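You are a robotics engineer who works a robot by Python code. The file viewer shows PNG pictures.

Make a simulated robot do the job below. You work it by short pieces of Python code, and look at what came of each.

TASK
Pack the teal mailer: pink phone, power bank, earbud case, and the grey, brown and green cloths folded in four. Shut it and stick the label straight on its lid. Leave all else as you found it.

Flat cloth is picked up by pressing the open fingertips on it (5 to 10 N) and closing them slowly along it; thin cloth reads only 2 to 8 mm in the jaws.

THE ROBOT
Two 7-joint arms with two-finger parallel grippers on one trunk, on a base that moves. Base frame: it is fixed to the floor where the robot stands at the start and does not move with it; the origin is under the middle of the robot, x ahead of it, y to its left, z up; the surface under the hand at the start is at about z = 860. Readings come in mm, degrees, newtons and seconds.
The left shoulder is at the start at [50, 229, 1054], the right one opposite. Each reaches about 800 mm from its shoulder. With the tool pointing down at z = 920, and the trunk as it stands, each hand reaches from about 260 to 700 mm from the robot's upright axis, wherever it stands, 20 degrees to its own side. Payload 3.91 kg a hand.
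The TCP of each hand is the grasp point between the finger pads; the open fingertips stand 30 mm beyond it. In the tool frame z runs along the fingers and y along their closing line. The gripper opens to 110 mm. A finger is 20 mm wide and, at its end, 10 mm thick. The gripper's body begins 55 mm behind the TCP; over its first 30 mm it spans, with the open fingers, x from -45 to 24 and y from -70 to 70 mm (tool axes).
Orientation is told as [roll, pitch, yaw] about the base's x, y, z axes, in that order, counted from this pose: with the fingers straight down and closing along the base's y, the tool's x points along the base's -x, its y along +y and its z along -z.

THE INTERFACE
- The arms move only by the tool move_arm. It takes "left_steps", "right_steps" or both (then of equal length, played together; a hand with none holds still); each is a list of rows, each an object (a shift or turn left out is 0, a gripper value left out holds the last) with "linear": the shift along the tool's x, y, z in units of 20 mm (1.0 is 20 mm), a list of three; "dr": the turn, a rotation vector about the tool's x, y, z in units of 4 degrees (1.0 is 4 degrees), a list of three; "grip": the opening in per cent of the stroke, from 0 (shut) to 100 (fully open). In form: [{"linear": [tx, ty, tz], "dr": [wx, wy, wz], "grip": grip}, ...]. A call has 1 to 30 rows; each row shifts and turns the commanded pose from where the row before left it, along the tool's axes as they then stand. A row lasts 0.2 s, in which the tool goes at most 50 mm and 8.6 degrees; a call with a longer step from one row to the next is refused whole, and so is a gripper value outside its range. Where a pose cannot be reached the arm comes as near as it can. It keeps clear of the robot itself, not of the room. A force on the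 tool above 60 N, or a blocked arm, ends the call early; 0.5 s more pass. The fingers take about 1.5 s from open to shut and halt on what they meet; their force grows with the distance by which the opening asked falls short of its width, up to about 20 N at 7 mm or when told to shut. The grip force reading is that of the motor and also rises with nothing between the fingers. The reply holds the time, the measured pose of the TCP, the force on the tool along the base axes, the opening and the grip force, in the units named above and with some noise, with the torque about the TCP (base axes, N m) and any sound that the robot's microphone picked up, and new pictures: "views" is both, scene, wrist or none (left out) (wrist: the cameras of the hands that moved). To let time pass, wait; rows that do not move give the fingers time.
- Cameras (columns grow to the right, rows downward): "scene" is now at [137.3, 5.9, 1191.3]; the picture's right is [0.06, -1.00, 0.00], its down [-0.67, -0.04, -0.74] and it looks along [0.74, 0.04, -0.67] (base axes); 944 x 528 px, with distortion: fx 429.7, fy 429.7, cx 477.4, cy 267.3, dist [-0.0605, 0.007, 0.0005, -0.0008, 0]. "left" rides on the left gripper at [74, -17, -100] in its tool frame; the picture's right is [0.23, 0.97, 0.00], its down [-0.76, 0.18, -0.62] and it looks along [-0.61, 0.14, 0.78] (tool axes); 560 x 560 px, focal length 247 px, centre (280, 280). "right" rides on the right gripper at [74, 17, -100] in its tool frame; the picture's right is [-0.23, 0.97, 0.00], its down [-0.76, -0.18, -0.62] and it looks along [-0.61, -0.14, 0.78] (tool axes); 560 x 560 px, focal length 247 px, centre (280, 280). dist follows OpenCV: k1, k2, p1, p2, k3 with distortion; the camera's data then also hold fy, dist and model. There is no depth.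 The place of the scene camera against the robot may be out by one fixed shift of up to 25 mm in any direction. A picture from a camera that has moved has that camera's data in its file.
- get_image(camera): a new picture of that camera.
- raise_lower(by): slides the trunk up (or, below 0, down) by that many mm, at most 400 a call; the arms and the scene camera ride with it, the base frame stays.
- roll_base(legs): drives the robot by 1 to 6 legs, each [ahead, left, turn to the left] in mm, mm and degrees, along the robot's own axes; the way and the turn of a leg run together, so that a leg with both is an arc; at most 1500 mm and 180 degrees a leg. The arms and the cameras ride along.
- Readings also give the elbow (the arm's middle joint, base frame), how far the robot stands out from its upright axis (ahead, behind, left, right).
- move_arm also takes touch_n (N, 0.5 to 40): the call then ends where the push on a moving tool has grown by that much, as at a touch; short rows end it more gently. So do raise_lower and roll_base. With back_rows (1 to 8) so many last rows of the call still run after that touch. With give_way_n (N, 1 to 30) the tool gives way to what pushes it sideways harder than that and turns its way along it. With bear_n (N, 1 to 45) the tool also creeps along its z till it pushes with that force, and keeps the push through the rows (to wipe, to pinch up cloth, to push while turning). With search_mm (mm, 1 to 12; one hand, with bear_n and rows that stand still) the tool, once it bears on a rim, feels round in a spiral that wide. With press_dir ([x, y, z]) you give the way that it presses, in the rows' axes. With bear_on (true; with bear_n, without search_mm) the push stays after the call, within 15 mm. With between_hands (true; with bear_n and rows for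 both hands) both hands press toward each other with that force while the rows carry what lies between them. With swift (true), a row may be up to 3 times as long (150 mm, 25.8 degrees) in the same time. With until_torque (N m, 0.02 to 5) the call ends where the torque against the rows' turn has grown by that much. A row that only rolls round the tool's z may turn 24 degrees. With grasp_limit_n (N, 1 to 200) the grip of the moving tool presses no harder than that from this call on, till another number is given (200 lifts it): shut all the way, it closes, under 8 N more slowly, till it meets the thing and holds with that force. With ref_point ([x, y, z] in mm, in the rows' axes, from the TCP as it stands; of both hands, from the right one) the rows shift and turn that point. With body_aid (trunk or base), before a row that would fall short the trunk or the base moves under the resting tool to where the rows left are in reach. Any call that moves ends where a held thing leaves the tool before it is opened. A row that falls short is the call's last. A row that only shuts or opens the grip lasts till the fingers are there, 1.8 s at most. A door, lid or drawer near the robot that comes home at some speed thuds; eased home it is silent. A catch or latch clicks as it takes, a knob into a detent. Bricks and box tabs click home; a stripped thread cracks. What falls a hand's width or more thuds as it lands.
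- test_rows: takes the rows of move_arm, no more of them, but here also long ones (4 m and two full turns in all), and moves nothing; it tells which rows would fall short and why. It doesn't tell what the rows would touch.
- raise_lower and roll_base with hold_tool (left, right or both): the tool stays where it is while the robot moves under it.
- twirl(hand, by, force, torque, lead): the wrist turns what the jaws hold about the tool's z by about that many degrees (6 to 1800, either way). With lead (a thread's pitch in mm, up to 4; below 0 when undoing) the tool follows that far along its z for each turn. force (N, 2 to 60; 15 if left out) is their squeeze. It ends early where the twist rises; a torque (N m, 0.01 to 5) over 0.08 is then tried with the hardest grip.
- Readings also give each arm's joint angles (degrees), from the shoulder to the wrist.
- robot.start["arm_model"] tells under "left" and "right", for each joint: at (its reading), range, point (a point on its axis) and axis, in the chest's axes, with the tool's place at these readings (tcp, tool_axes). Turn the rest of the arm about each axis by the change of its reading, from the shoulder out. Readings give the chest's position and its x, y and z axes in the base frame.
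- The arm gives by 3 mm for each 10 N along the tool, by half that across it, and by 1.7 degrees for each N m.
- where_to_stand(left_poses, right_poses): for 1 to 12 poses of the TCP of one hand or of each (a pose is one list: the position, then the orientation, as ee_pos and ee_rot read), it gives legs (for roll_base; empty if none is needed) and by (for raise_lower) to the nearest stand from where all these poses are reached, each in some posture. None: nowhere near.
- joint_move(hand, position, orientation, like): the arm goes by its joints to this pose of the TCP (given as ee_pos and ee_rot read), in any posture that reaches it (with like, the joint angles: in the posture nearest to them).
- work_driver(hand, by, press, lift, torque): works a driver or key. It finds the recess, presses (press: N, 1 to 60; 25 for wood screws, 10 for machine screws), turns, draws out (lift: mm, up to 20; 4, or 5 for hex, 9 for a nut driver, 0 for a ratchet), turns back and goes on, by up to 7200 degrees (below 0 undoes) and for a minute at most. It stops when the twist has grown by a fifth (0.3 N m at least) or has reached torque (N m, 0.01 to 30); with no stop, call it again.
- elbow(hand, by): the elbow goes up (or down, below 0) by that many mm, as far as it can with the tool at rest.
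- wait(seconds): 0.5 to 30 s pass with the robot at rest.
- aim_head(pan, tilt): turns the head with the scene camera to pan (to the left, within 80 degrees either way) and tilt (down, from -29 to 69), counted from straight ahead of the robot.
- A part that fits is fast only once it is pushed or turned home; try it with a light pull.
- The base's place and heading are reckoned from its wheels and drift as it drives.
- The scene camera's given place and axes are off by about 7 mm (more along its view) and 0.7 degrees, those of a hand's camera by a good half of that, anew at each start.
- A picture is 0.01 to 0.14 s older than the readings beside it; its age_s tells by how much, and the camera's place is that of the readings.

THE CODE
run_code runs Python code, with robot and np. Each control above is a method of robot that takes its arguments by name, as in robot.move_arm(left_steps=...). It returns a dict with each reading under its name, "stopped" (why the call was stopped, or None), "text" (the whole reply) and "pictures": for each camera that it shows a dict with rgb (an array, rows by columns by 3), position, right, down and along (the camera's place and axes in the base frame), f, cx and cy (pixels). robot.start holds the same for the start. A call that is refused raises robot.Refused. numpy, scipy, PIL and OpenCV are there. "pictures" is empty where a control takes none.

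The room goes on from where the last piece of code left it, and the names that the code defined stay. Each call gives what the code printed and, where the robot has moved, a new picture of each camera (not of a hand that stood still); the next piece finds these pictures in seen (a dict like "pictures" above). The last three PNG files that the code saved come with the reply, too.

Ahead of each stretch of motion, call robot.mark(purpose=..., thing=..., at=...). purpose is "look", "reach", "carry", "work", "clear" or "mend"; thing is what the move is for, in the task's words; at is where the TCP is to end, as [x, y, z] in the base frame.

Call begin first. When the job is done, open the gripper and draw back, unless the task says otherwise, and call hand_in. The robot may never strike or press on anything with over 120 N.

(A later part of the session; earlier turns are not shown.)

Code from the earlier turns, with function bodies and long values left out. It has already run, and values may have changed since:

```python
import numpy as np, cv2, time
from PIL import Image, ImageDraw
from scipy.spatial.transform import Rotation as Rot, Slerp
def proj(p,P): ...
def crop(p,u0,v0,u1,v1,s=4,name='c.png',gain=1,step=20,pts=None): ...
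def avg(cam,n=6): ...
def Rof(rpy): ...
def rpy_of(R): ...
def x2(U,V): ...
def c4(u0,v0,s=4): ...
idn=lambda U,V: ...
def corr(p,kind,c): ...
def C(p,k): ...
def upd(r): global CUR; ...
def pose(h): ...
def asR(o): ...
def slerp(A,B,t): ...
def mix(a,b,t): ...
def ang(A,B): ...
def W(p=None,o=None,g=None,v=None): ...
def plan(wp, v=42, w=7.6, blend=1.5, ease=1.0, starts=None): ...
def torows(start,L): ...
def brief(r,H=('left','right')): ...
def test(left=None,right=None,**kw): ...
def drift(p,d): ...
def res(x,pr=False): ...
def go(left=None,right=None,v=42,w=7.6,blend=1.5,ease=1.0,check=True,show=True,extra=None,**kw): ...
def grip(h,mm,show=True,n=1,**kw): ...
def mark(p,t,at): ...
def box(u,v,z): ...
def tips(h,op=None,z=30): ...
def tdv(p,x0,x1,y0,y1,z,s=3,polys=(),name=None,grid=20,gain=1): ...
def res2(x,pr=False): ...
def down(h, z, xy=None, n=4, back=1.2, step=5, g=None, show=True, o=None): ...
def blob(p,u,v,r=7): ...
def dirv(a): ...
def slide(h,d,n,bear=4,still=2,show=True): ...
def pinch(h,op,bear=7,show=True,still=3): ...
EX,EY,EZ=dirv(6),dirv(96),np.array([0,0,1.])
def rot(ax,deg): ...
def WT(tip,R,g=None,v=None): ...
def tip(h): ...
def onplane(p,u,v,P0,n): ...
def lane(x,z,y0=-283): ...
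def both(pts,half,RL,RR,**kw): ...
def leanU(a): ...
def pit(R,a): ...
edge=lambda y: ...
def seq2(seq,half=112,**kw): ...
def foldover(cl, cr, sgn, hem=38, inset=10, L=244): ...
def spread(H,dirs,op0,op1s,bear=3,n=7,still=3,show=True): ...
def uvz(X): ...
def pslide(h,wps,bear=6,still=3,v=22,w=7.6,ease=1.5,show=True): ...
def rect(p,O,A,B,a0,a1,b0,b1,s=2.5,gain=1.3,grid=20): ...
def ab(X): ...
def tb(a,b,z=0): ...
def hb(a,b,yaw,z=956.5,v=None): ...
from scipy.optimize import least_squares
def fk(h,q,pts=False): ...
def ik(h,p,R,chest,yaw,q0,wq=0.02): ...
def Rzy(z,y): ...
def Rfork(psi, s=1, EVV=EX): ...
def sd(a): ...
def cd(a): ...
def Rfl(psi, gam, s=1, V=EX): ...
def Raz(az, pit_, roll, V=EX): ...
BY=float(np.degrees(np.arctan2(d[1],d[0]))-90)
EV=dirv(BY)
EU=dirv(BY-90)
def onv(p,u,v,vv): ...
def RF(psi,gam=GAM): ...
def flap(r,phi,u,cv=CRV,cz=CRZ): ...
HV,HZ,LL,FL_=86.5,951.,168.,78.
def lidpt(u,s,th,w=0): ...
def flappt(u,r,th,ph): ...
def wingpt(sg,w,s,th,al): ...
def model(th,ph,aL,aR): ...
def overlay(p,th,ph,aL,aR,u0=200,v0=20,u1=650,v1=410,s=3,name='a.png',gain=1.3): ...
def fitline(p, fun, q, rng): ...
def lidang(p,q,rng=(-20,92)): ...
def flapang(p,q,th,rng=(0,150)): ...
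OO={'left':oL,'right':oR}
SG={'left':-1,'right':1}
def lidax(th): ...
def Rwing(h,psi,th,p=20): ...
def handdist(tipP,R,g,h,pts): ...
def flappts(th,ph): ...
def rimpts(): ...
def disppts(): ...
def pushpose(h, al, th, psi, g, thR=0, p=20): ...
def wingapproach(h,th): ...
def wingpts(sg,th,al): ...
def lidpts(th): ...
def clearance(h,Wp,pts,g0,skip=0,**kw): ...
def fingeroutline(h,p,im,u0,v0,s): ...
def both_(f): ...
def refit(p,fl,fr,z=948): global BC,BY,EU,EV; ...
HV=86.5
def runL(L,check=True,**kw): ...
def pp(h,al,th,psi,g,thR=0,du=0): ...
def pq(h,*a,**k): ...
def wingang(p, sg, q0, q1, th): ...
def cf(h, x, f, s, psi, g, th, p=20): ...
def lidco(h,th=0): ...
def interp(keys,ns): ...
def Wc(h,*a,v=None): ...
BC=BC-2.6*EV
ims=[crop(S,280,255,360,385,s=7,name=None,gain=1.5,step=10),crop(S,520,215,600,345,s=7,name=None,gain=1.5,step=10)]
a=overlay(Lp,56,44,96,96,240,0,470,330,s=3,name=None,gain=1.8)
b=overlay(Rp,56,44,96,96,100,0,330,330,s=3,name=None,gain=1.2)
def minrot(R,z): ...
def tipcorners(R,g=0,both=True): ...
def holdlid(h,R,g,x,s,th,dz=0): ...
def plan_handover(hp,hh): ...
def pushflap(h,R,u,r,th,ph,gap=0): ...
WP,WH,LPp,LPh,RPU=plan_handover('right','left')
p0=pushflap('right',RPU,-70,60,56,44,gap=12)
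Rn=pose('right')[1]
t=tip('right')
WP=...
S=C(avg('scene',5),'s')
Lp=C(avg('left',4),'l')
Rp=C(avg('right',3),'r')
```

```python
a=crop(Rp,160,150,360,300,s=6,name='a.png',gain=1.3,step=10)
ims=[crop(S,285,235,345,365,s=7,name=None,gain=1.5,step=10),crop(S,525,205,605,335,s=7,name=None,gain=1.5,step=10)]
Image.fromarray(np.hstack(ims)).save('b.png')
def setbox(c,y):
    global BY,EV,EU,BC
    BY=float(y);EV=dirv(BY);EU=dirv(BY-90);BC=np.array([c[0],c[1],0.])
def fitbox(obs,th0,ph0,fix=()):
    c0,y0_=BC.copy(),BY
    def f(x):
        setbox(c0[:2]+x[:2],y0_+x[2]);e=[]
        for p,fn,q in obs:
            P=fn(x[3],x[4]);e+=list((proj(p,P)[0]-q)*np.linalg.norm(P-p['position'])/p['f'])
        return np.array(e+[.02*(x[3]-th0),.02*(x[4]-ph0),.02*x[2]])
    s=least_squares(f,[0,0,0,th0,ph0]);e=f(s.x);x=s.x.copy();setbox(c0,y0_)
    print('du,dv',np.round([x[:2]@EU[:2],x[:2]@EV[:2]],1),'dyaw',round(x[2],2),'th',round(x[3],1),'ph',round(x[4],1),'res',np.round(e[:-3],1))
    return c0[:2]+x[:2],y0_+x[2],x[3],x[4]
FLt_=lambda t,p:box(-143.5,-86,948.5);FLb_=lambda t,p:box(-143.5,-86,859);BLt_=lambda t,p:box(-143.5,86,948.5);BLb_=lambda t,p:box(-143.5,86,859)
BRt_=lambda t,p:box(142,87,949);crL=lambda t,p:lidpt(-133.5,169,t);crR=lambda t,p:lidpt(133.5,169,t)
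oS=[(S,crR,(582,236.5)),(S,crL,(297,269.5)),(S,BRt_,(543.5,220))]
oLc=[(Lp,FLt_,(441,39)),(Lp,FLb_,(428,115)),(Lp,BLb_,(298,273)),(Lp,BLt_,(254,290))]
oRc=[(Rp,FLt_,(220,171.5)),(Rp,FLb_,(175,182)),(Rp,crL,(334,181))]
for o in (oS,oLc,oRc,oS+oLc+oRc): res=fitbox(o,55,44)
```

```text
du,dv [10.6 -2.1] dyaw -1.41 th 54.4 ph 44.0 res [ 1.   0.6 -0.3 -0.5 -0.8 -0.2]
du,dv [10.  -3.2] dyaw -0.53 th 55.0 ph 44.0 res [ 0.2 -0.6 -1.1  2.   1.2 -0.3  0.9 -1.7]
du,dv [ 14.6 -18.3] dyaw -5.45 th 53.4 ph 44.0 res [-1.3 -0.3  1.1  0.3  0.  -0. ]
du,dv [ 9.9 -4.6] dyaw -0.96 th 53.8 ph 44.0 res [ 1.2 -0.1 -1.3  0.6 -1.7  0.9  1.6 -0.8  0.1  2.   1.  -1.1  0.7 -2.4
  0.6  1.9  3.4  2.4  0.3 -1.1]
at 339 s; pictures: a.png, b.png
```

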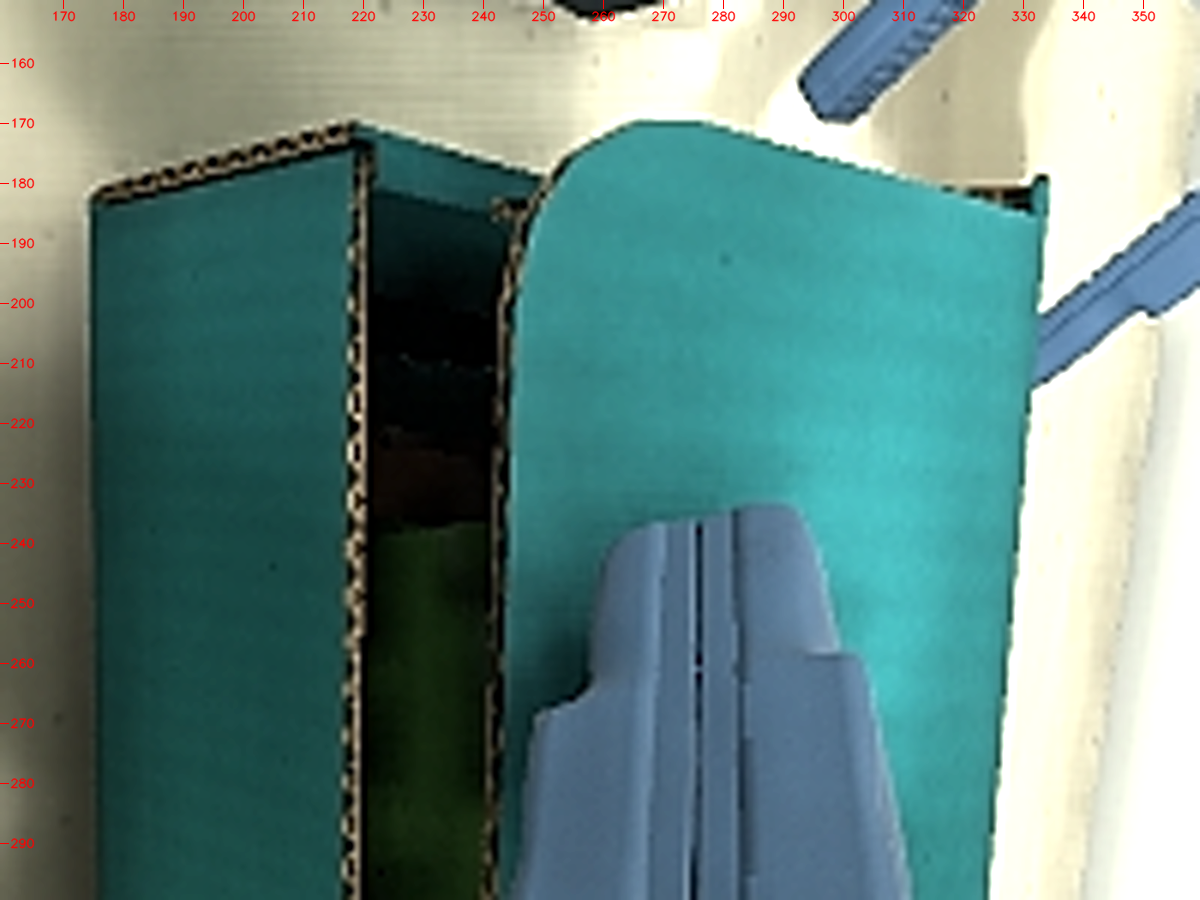

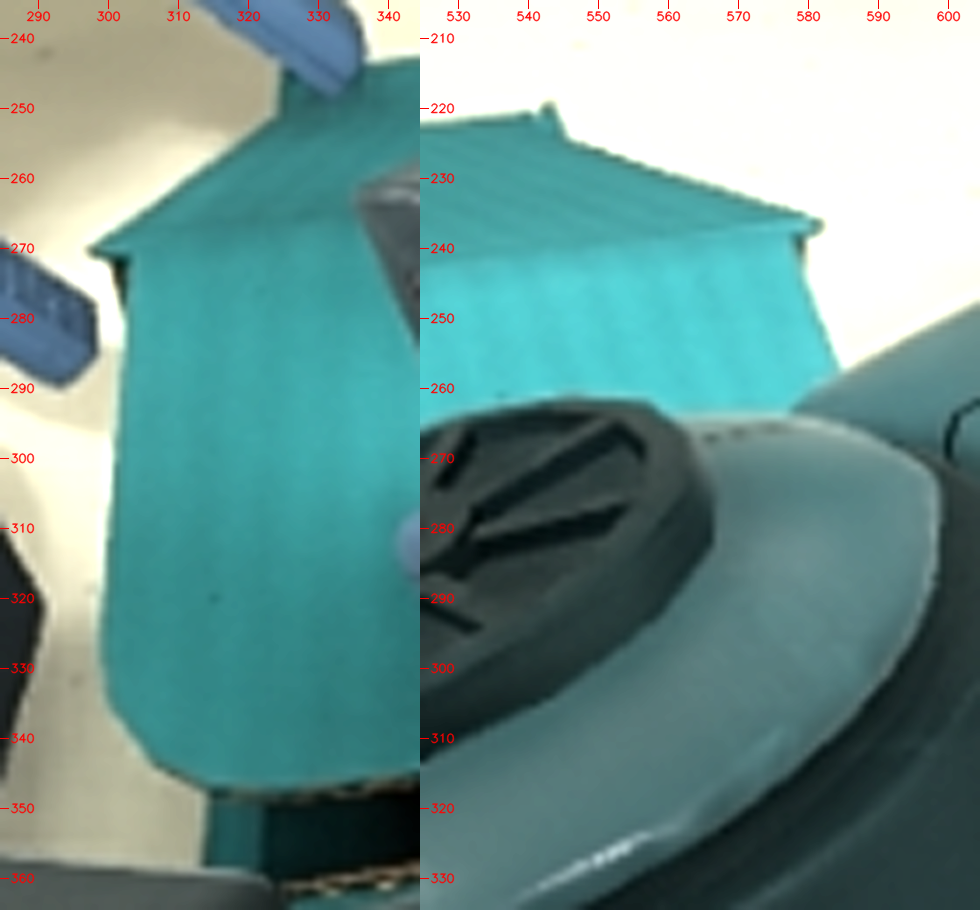

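```python
setbox(BC+10.2*EU-3.3*EV,BY-1.1);TH1=54.3
print(uvz(tip('right')+OO['right']))
LR=[pushflap('right',RPU,-79,r_,TH1,f_) for r_,f_ in [(60,42),(60,50),(60,60),(60,70),(60,80),(60,89),(59,96),(58,102),(58,105)]]
mark('work','lid flap of the teal mailer',LR[-1][0])
r=runL({'right':LR});print(r['left_force'])
S=C(avg('scene',4),'s');Lp=C(avg('left',3),'l');Rp=C(avg('right',4),'r')
overlay(Rp,TH1,105,89,89,170,110,400,330,s=5,name='a.png',gain=1.3);overlay(Lp,TH1,105,89,89,160,0,560,340,s=2,name='b.png',gain=1.6)
```

```text
[ -79.1 -113.8 1055.9]
t=341.5 stopped=None
 right: [430.2, -151.8, 1014.8] [51.7, 7.1, -44.4] F=[-4.8, -2.4, 3.0] open=0.0 gf=0.1 q=[90.9, 21.5, -107.3, 131.0, -154.4, 62.3, 4.4]
 right joints allow a turn about the tool's z of: [220.0, -220.0]
[2.0, 0.9, 0.7]
at 341 s; pictures: scene, right, a.png, b.png
```

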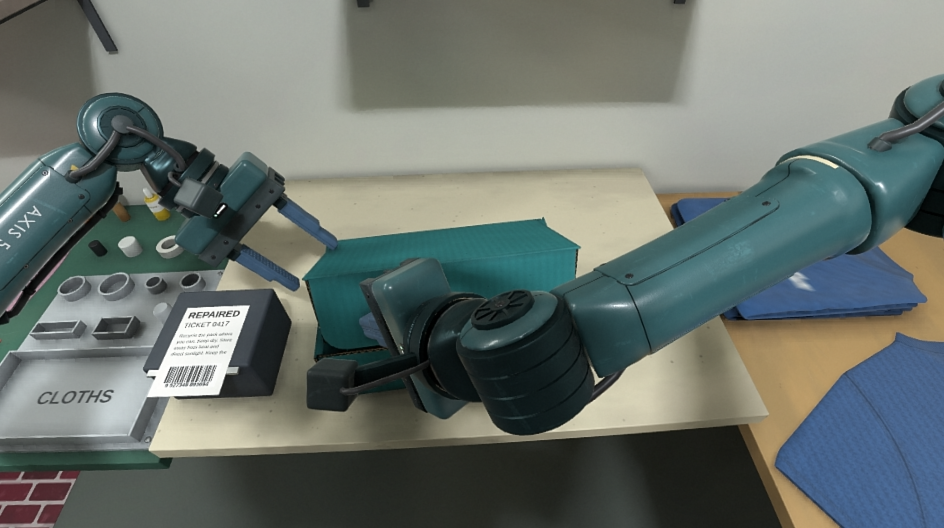

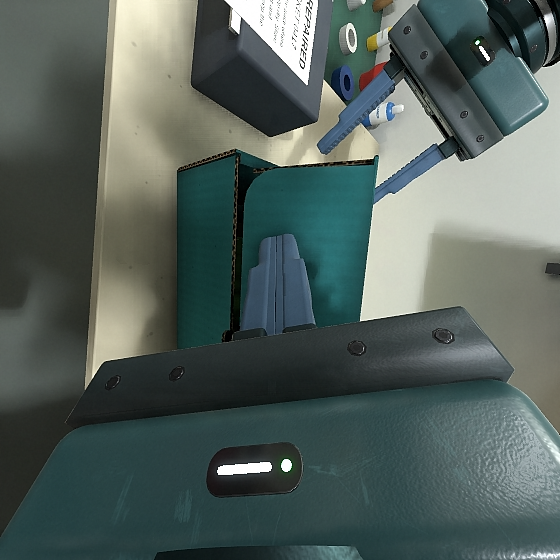

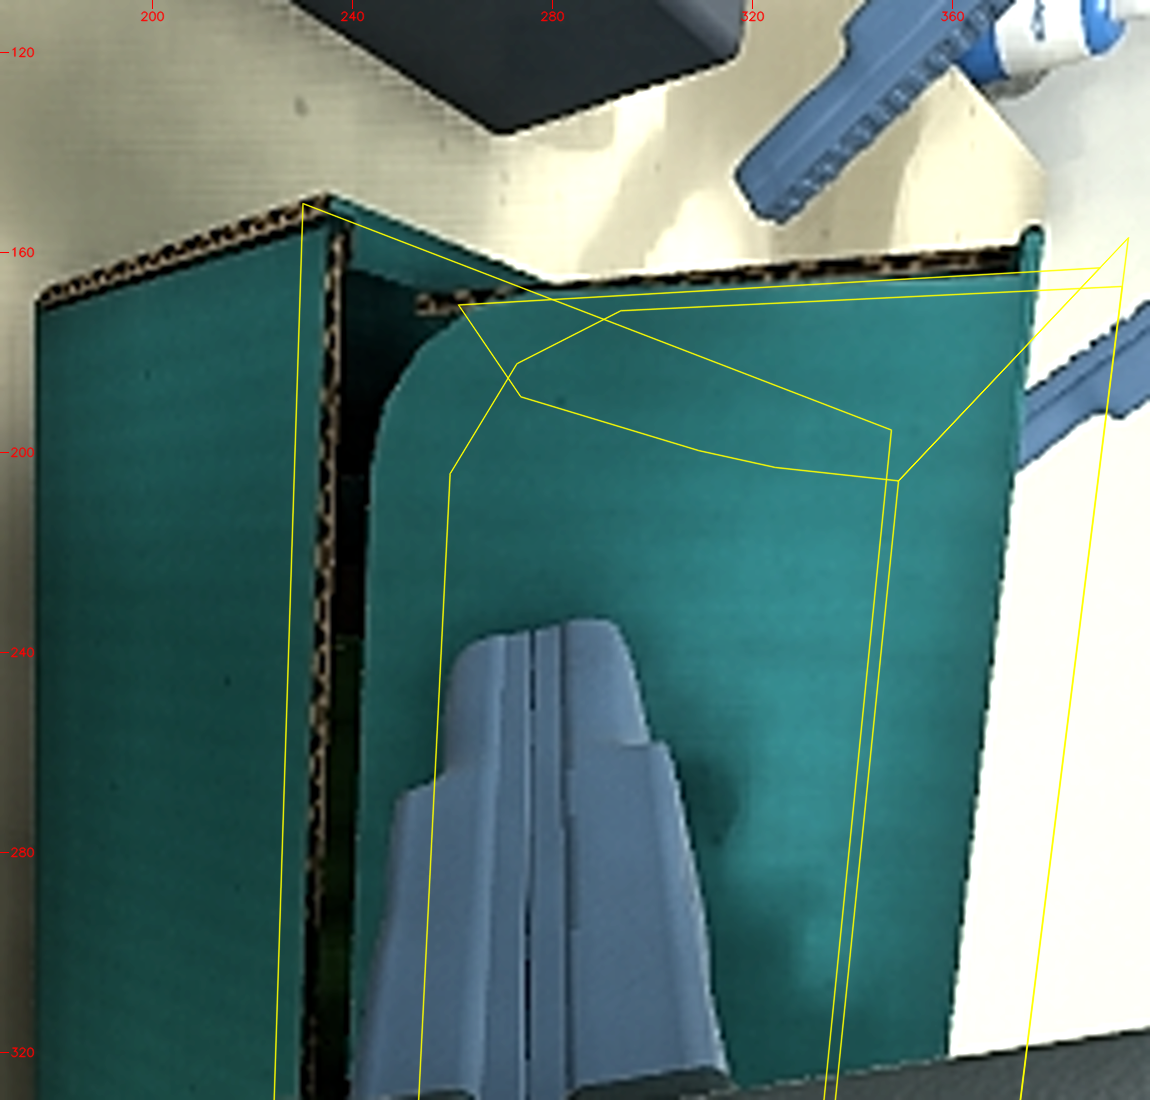

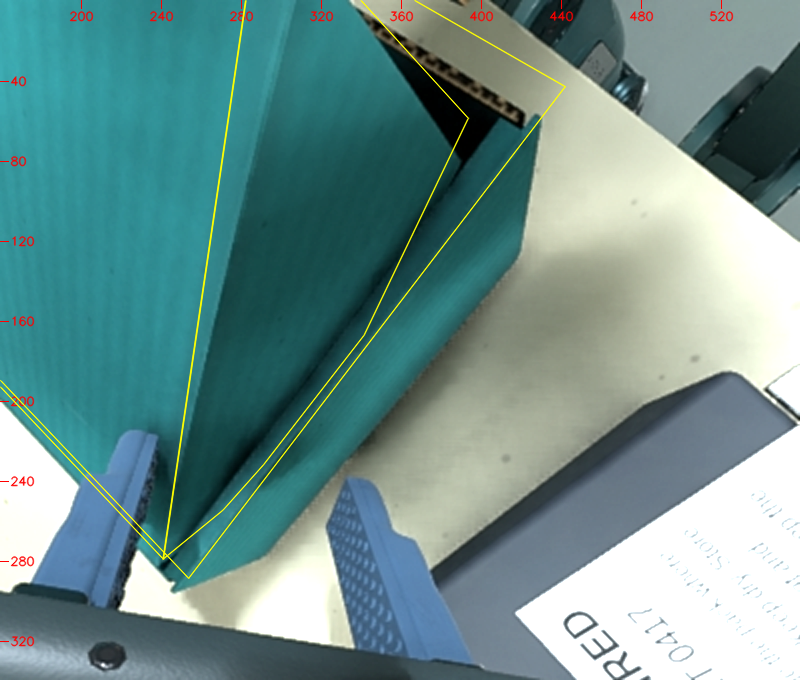

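```python
ims=[crop(S,290,235,350,370,s=7,name=None,gain=1.6,step=10),crop(S,525,205,605,340,s=7,name=None,gain=1.6,step=10)]
Image.fromarray(np.hstack(ims)).save('b.png')
oS=[(S,crR,(580,247)),(S,crL,(303,279)),(S,BRt_,(543,218))]
oLc=[(Lp,FLt_,(428,56)),(Lp,FLb_,(418,128)),(Lp,BLb_,(291,277)),(Lp,BLt_,(247,295))]
oRc=[(Rp,FLt_,(236,148.5)),(Rp,FLb_,(177,169.5)),(Rp,crL,(377,155.5))]
for o in (oS,oLc,oS+oLc+oRc): res=fitbox(o,58,100)
c_,y_=BC.copy(),BY;setbox(res[0],res[1])
print(flapang(Rp,(243,220),res[2],(60,130)),flapang(Rp,(241,290),res[2],(60,130)),flapang(S,(350,350),res[2],(60,130)))
print(uvz(tip('right')+OO['right']),uvz(tip('left')+OO['left']));setbox(c_,y_)
```

```text
du,dv [1.6 8.1] dyaw -0.61 th 59.3 ph 100.0 res [ 1.6  0.7 -1.  -0.5 -0.6 -0.9]
du,dv [0.9 7.1] dyaw -0.19 th 58.0 ph 100.0 res [-0.6  1.2  0.3 -0.7  1.5 -0.1 -0.3 -1. ]
du,dv [0.4 5.5] dyaw -0.5 th 58.6 ph 100.0 res [ 1.3  0.5 -3.  -0.2 -1.3  0.8  1.6  0.7  2.3 -0.9  2.  -0.6  0.3 -1.5
  1.8  3.8  4.2  2.  -0.2  0.7]
(np.float64(0.0), np.float64(95.25)) (np.float64(0.03), np.float64(96.75)) (np.float64(0.03), np.float64(94.5))
[-78.3 -87.3 998.3] [-146.1   29.   968.8]
at 341 s; pictures: b.png
```

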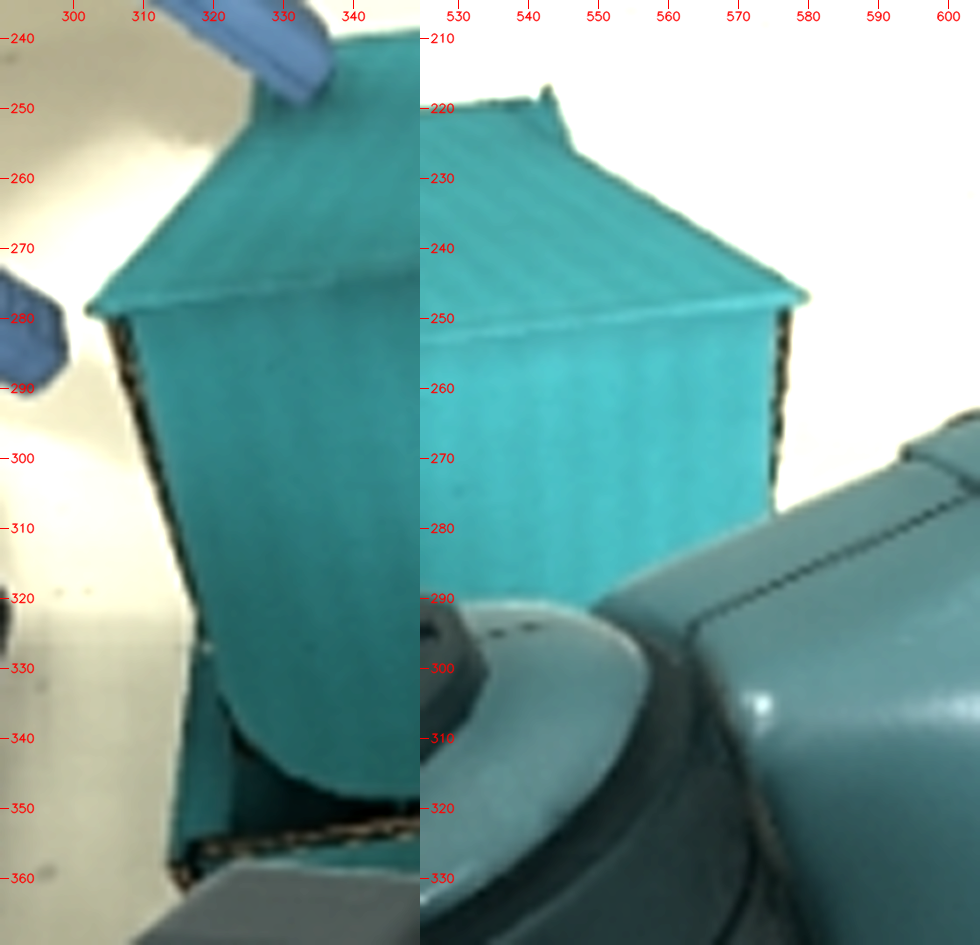

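```python
setbox(BC+0.8*EU+6.8*EV,BY-0.5)
P,R=pose('right')
LR=[(P+d*EV,R,0) for d in (2,6,10,12.5)]
mark('work','lid flap of the teal mailer',LR[-1][0])
r=runL({'right':LR});print(r['left_force'])
S=C(avg('scene',4),'s');Lp=C(avg('left',3),'l');Rp=C(avg('right',4),'r')
overlay(Rp,59,107,89,89,170,110,400,330,s=5,name='a.png',gain=1.3)
ims=[crop(S,290,235,350,370,s=7,name=None,gain=1.6,step=10),crop(S,525,205,605,340,s=7,name=None,gain=1.6,step=10)]
Image.fromarray(np.hstack(ims)).save('b.png');crop(Lp,220,0,460,320,s=3,name='c.png',gain=1.8)
```

```text
t=342.5 stopped=None
 right: [441.5, -149.6, 1013.9] [51.5, 7.2, -44.3] F=[-5.5, -1.4, 1.3] open=0.0 gf=0.1 q=[91.7, 21.7, -107.9, 128.8, -153.8, 59.7, 3.8]
 right joints allow a turn about the tool's z of: [230.0, -220.0]
[2.9, 0.7, 1.8]
at 343 s; pictures: scene, right, a.png, b.png, c.png
```

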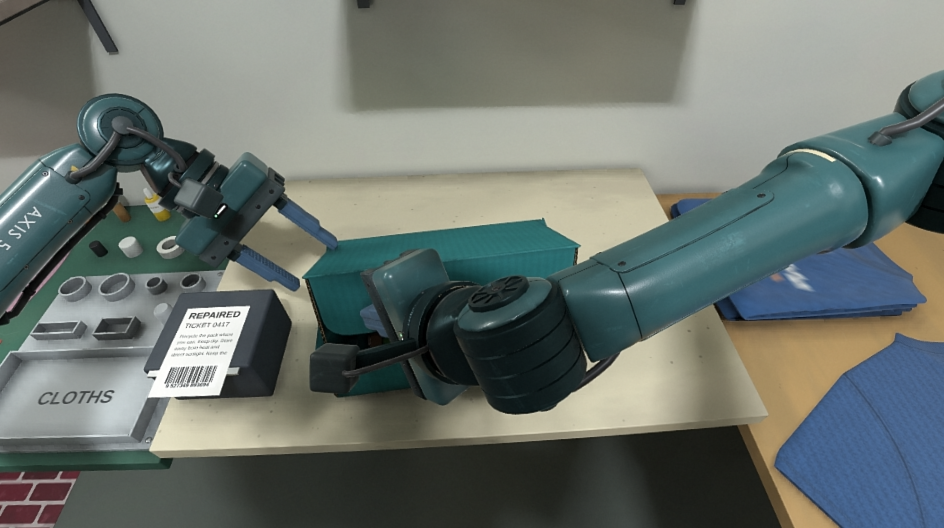

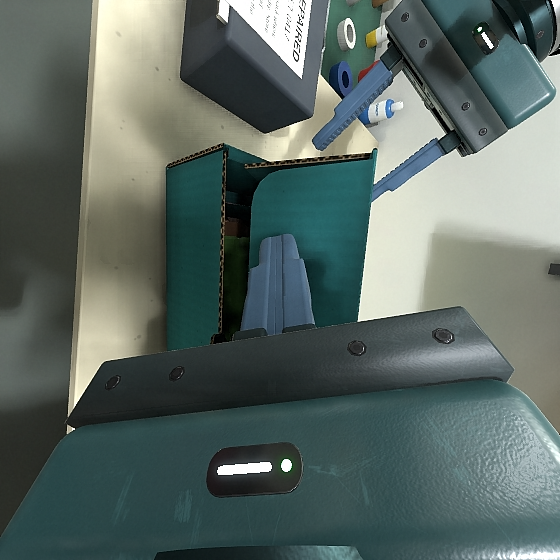

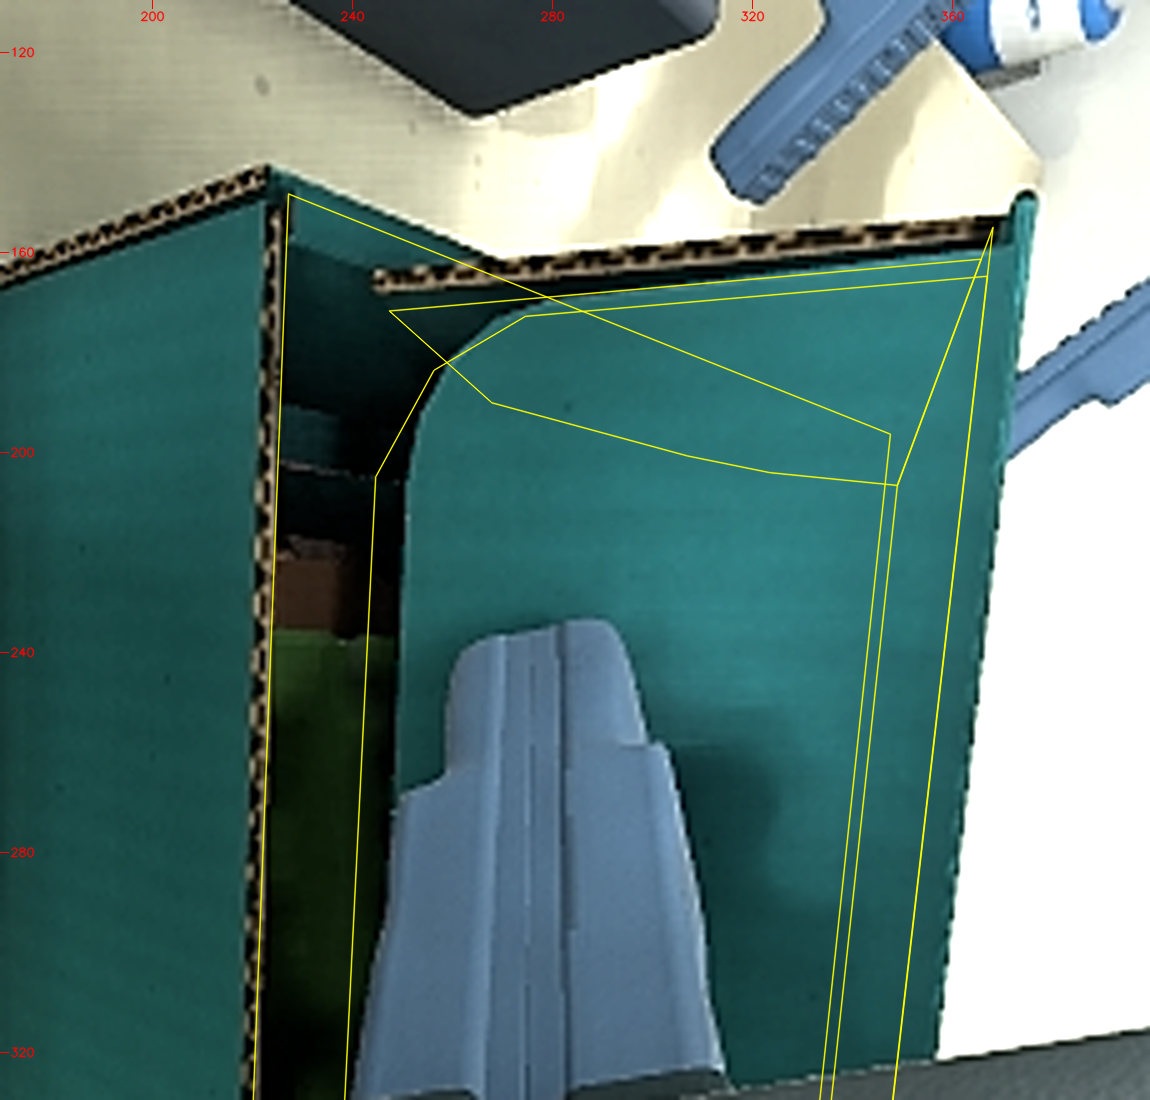

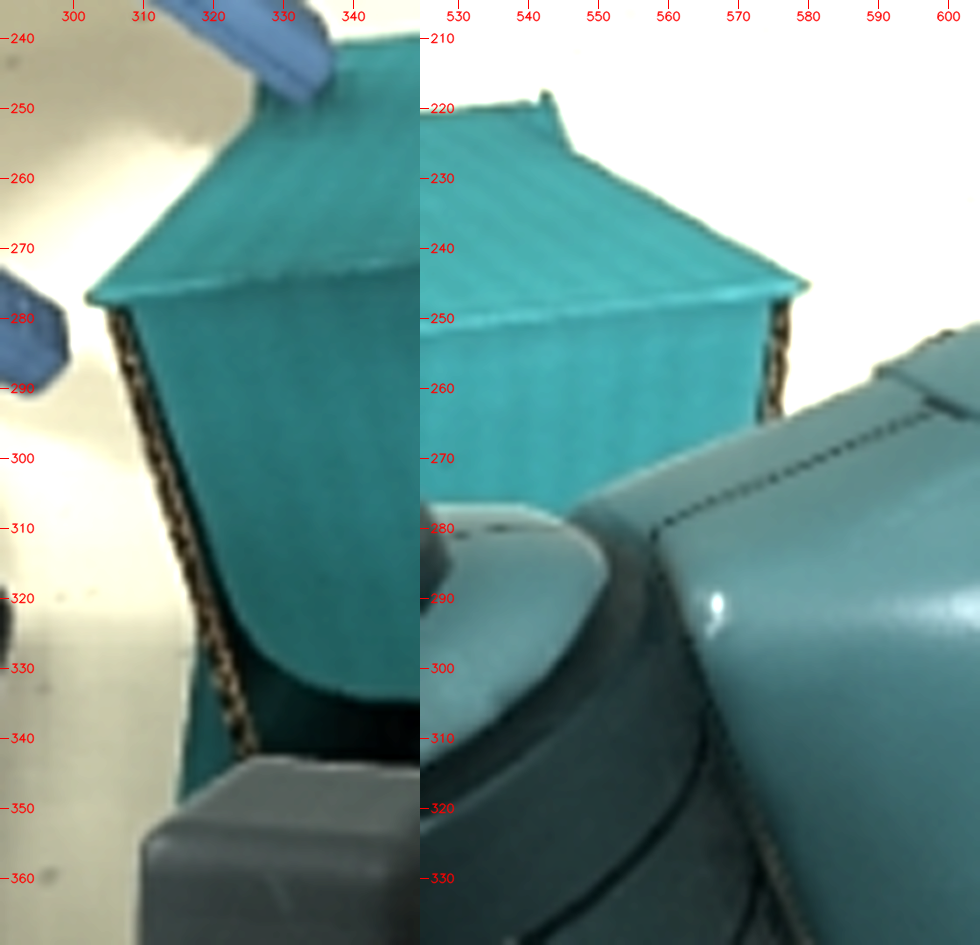

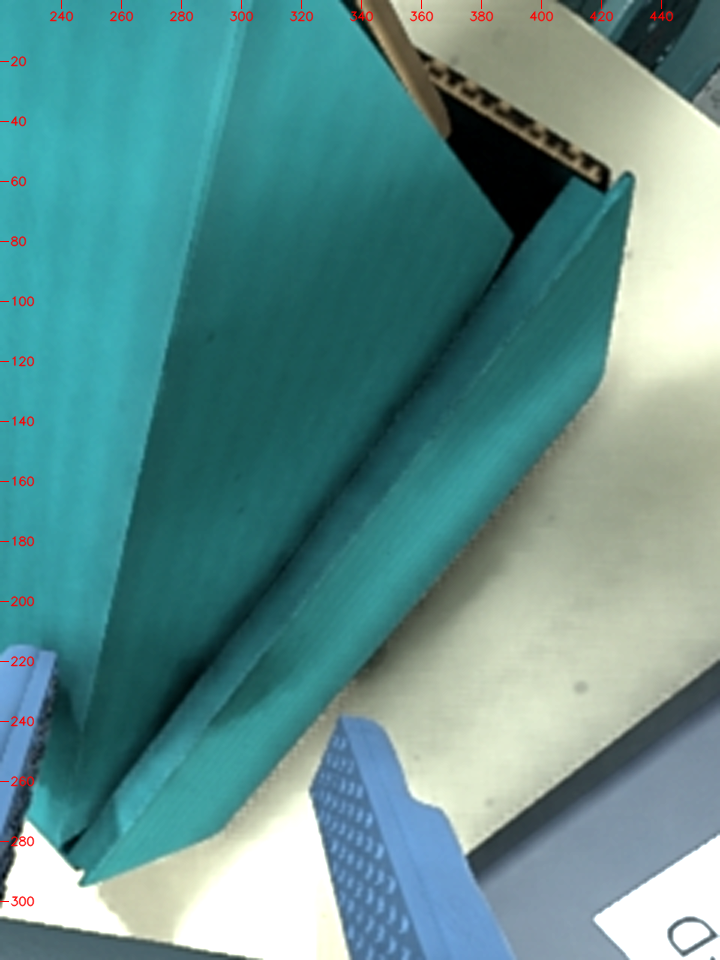

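```python
Hc=box(0,HV,HZ)
def about(h,pt,dth,extra=np.zeros(3),g=None):
    P,R=pose(h);c=pt;Q=rot(EU,dth);c2=Hc+Q@(c-Hc);return (P+(c2-c)+extra,R,g)
cR=tip('right')+OO['right']+6*EV
P,R=pose('left');yo=R[:,1]*np.sign(R[:,1]@EU);cL=tip('left')+OO['left']+10*R[:,0]+28*yo
print(uvz(cL),uvz(Hc+rot(EU,10)@(cR-Hc)))
ds=(1.2,3.5,6.2,8.8,10.4,11)
LL_={'right':[about('right',cR,d,-EV*1.5*max(0,d-5)/6) for d in ds],'left':[about('left',cL,d,lidax(64)[1]*0.5*min(1,d/3)) for d in ds]}
k=LL_['right'][-1];print(min(handdist(k[0]+OO['right']+30*k[1][:,2],k[1],0,'right',rimpts()).values()))
mark('work','lid of the teal mailer',k[0])
r=runL(LL_)
S=C(avg('scene',4),'s');Lp=C(avg('left',3),'l');Rp=C(avg('right',4),'r')
crop(Rp,170,110,400,330,s=5,name='a.png',gain=1.3)
```

```text
[-123.    29.5  987.5] [-78.7 -76.9 969.2]
7.7
t=344.2 stopped=None
 right: [435.1, -150.6, 983.0] [51.6, 7.1, -44.4] F=[-4.7, -2.7, 1.3] open=0.0 gf=0.1 q=[86.6, 21.1, -110.2, 127.9, -160.4, 60.7, 5.0]
 left: [539.8, -25.9, 983.4] [-34.3, 17.8, 26.1] F=[2.4, 1.0, 2.8] open=56.7 gf=1.2 q=[50.1, 43.9, -44.3, 90.9, -85.1, 84.8, -119.3]
 left joints allow a turn about the tool's z of: [50.0, -290.0]
 right joints allow a turn about the tool's z of: [220.0, -200.0]
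at 344 s; pictures: scene, right, left, a.png
```

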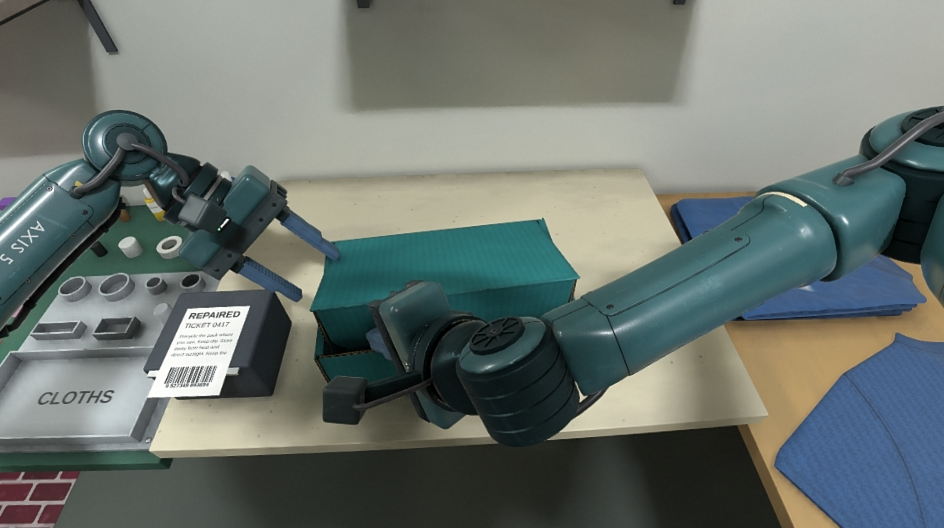

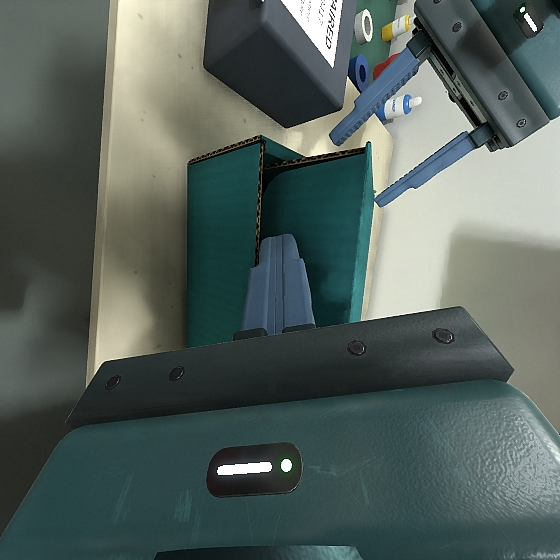

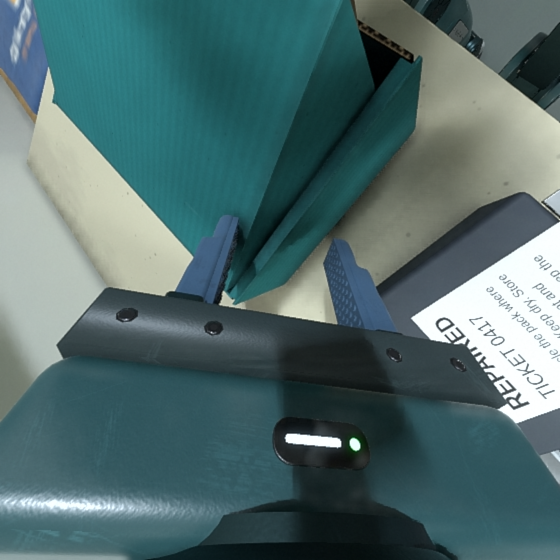

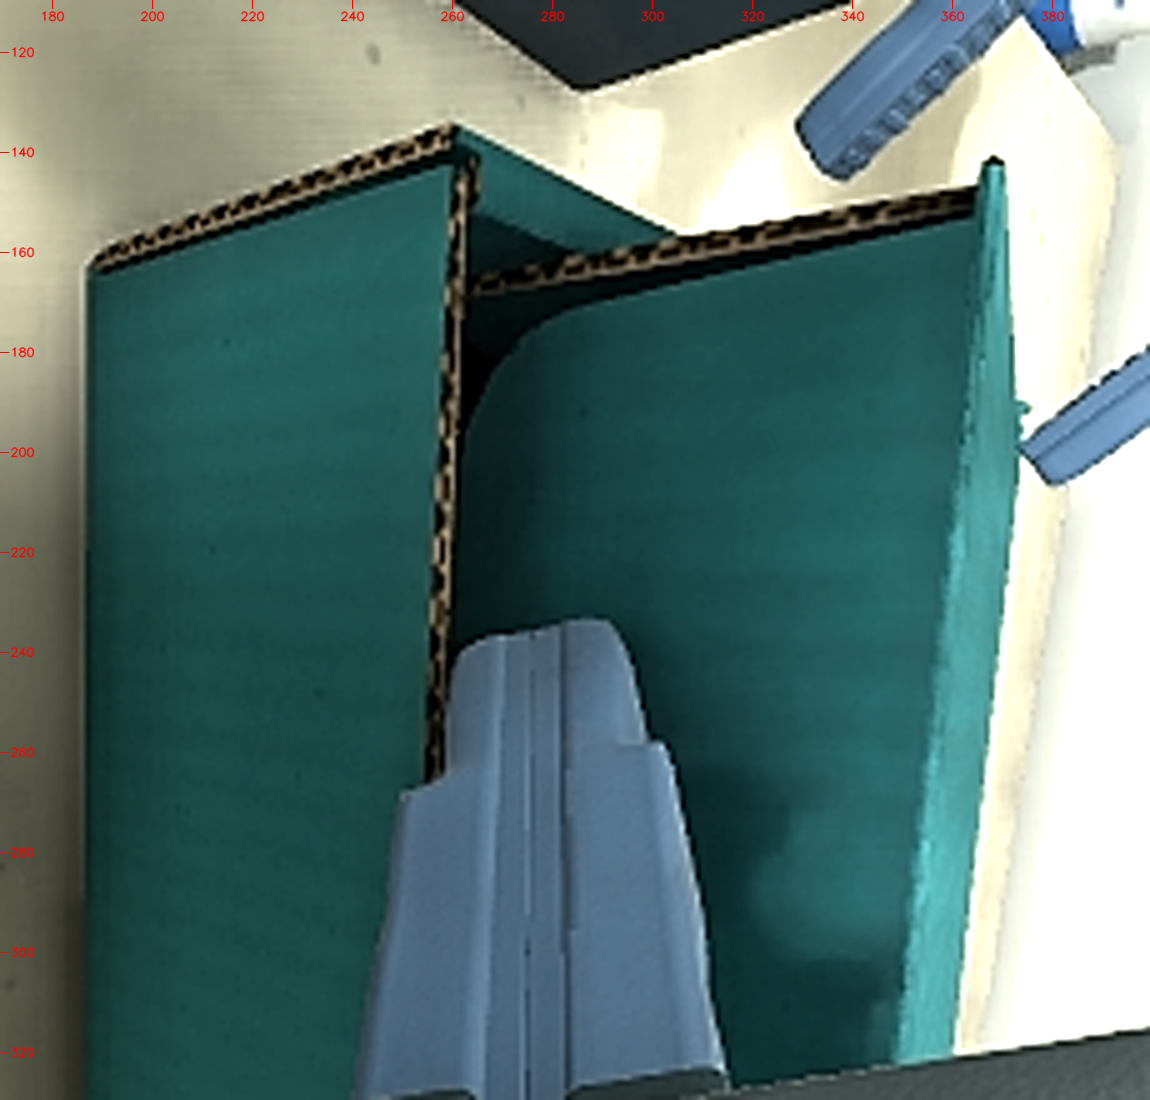

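```python
Rn=pose('right')[1];RV=minrot(Rn,-EZ);t=tip('right');o_=OO['right']
WR=[WT(t-22*EV+[0,0,14],slerp(Rn,RV,.1),v=16),WT(box(-45,-98,1032)-o_,slerp(Rn,RV,.55),v=26),WT(box(0,-56,1028)-o_,RV,v=26),WT(lidpt(0,148,70,-2)-o_,RV,v=18),WT(lidpt(0,148,77,-2)-o_,RV,v=12),WT(lidpt(0,148,85,-2)-o_,RV,v=10)]
PL,RL0=pose('left')
WL=[W(PL,RL0)]*4+[W(PL+[0,0,10]-4*EU,RL0),W(PL+[0,0,55]-40*EU,RL0,v=26)]
print(clearance('right',WR[:3],flappts(69,105)+lidpts(69),1,v=26,blend=1))
mark('work','lid of the teal mailer',lidpt(0,148,90,-32))
r=go(right=WR,left=WL,v=26,blend=1)
S=C(avg('scene',3),'s');Lp=C(avg('left',2),'l');Rp=C(avg('right',2),'r')
```

```text
[5.1, 16.2, 19.3, 18.0, 21.6, 22.0, 17.5, 16.4, 16.8]
t=347.4 stopped=None
 left: [531.4, 13.6, 1037.5] [-34.0, 17.8, 26.0] F=[0.1, -0.1, -0.2] open=56.2 gf=0.1 q=[54.4, 48.7, -41.0, 91.5, -79.6, 91.5, -119.0]
 right: [490.3, -204.6, 995.2] [0.0, 0.0, -47.9] F=[0.1, -0.4, 2.2] open=0.0 gf=0.5 q=[101.1, 13.0, -106.7, 95.9, -80.3, 75.1, -46.3]
 left joints allow a turn about the tool's z of: [50.0, -290.0]
 right joints allow a turn about the tool's z of: [240.0, -120.0]
at 347 s; pictures: scene, right, left
```

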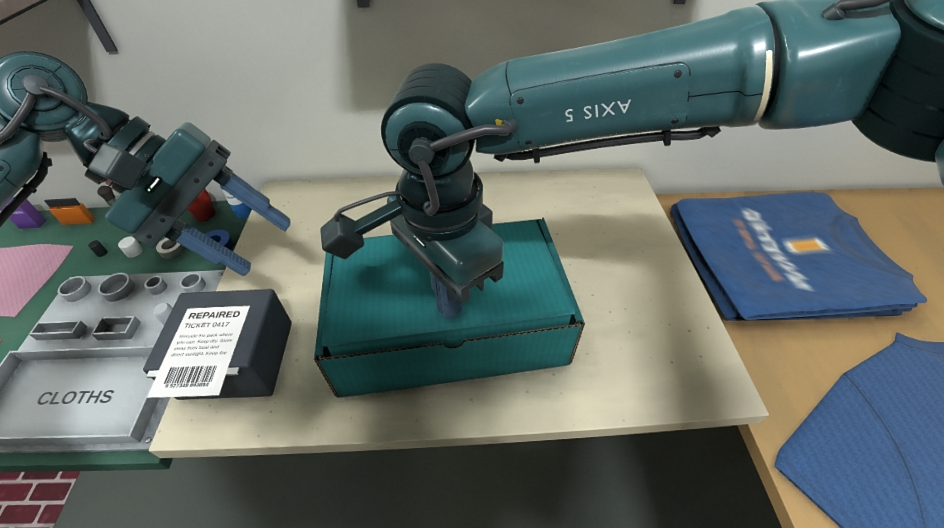

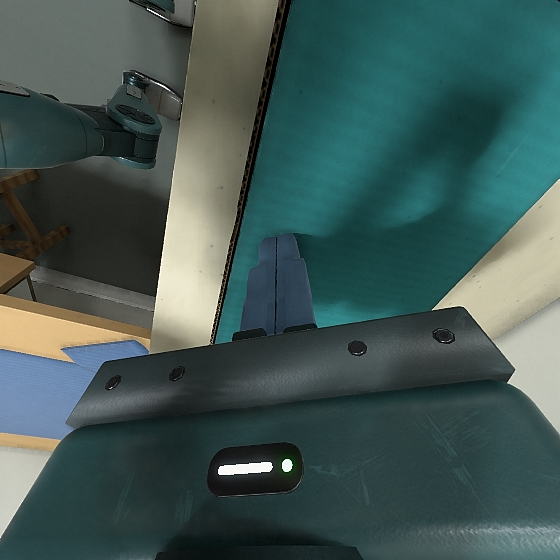

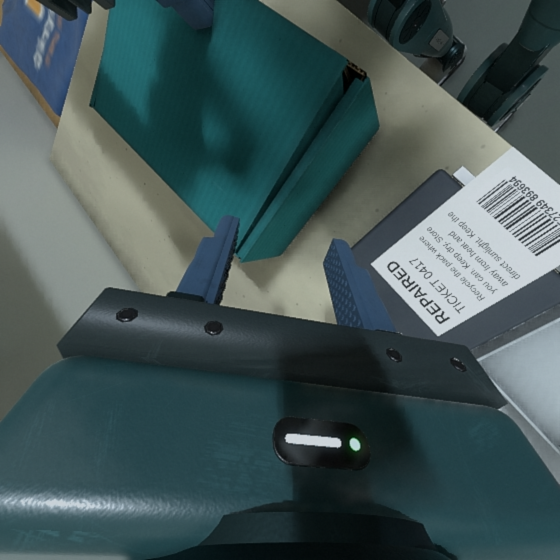

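```python
mark('work','lid of the teal mailer',[*pose('right')[0][:2],977])
r=down('right',974,n=7,back=0,step=3.5)
S=C(avg('scene',4),'s');Lp=C(avg('left',3),'l');Rp=C(avg('right',3),'r')
crop(S,300,205,600,405,s=4,name='a.png',gain=1.5);crop(Lp,220,20,420,280,s=4,name='b.png',gain=1.9)
```

```text
t=349.1 stopped=None
 right: [490.4, -204.7, 974.7] [0.1, 0.0, -47.8] F=[0.4, 0.2, 3.6] open=0.0 gf=0.0 q=[99.1, 12.6, -108.1, 95.7, -82.5, 73.3, -45.8]
 right joints allow a turn about the tool's z of: [220.0, -120.0]
at 349 s; pictures: scene, right, a.png, b.png
```

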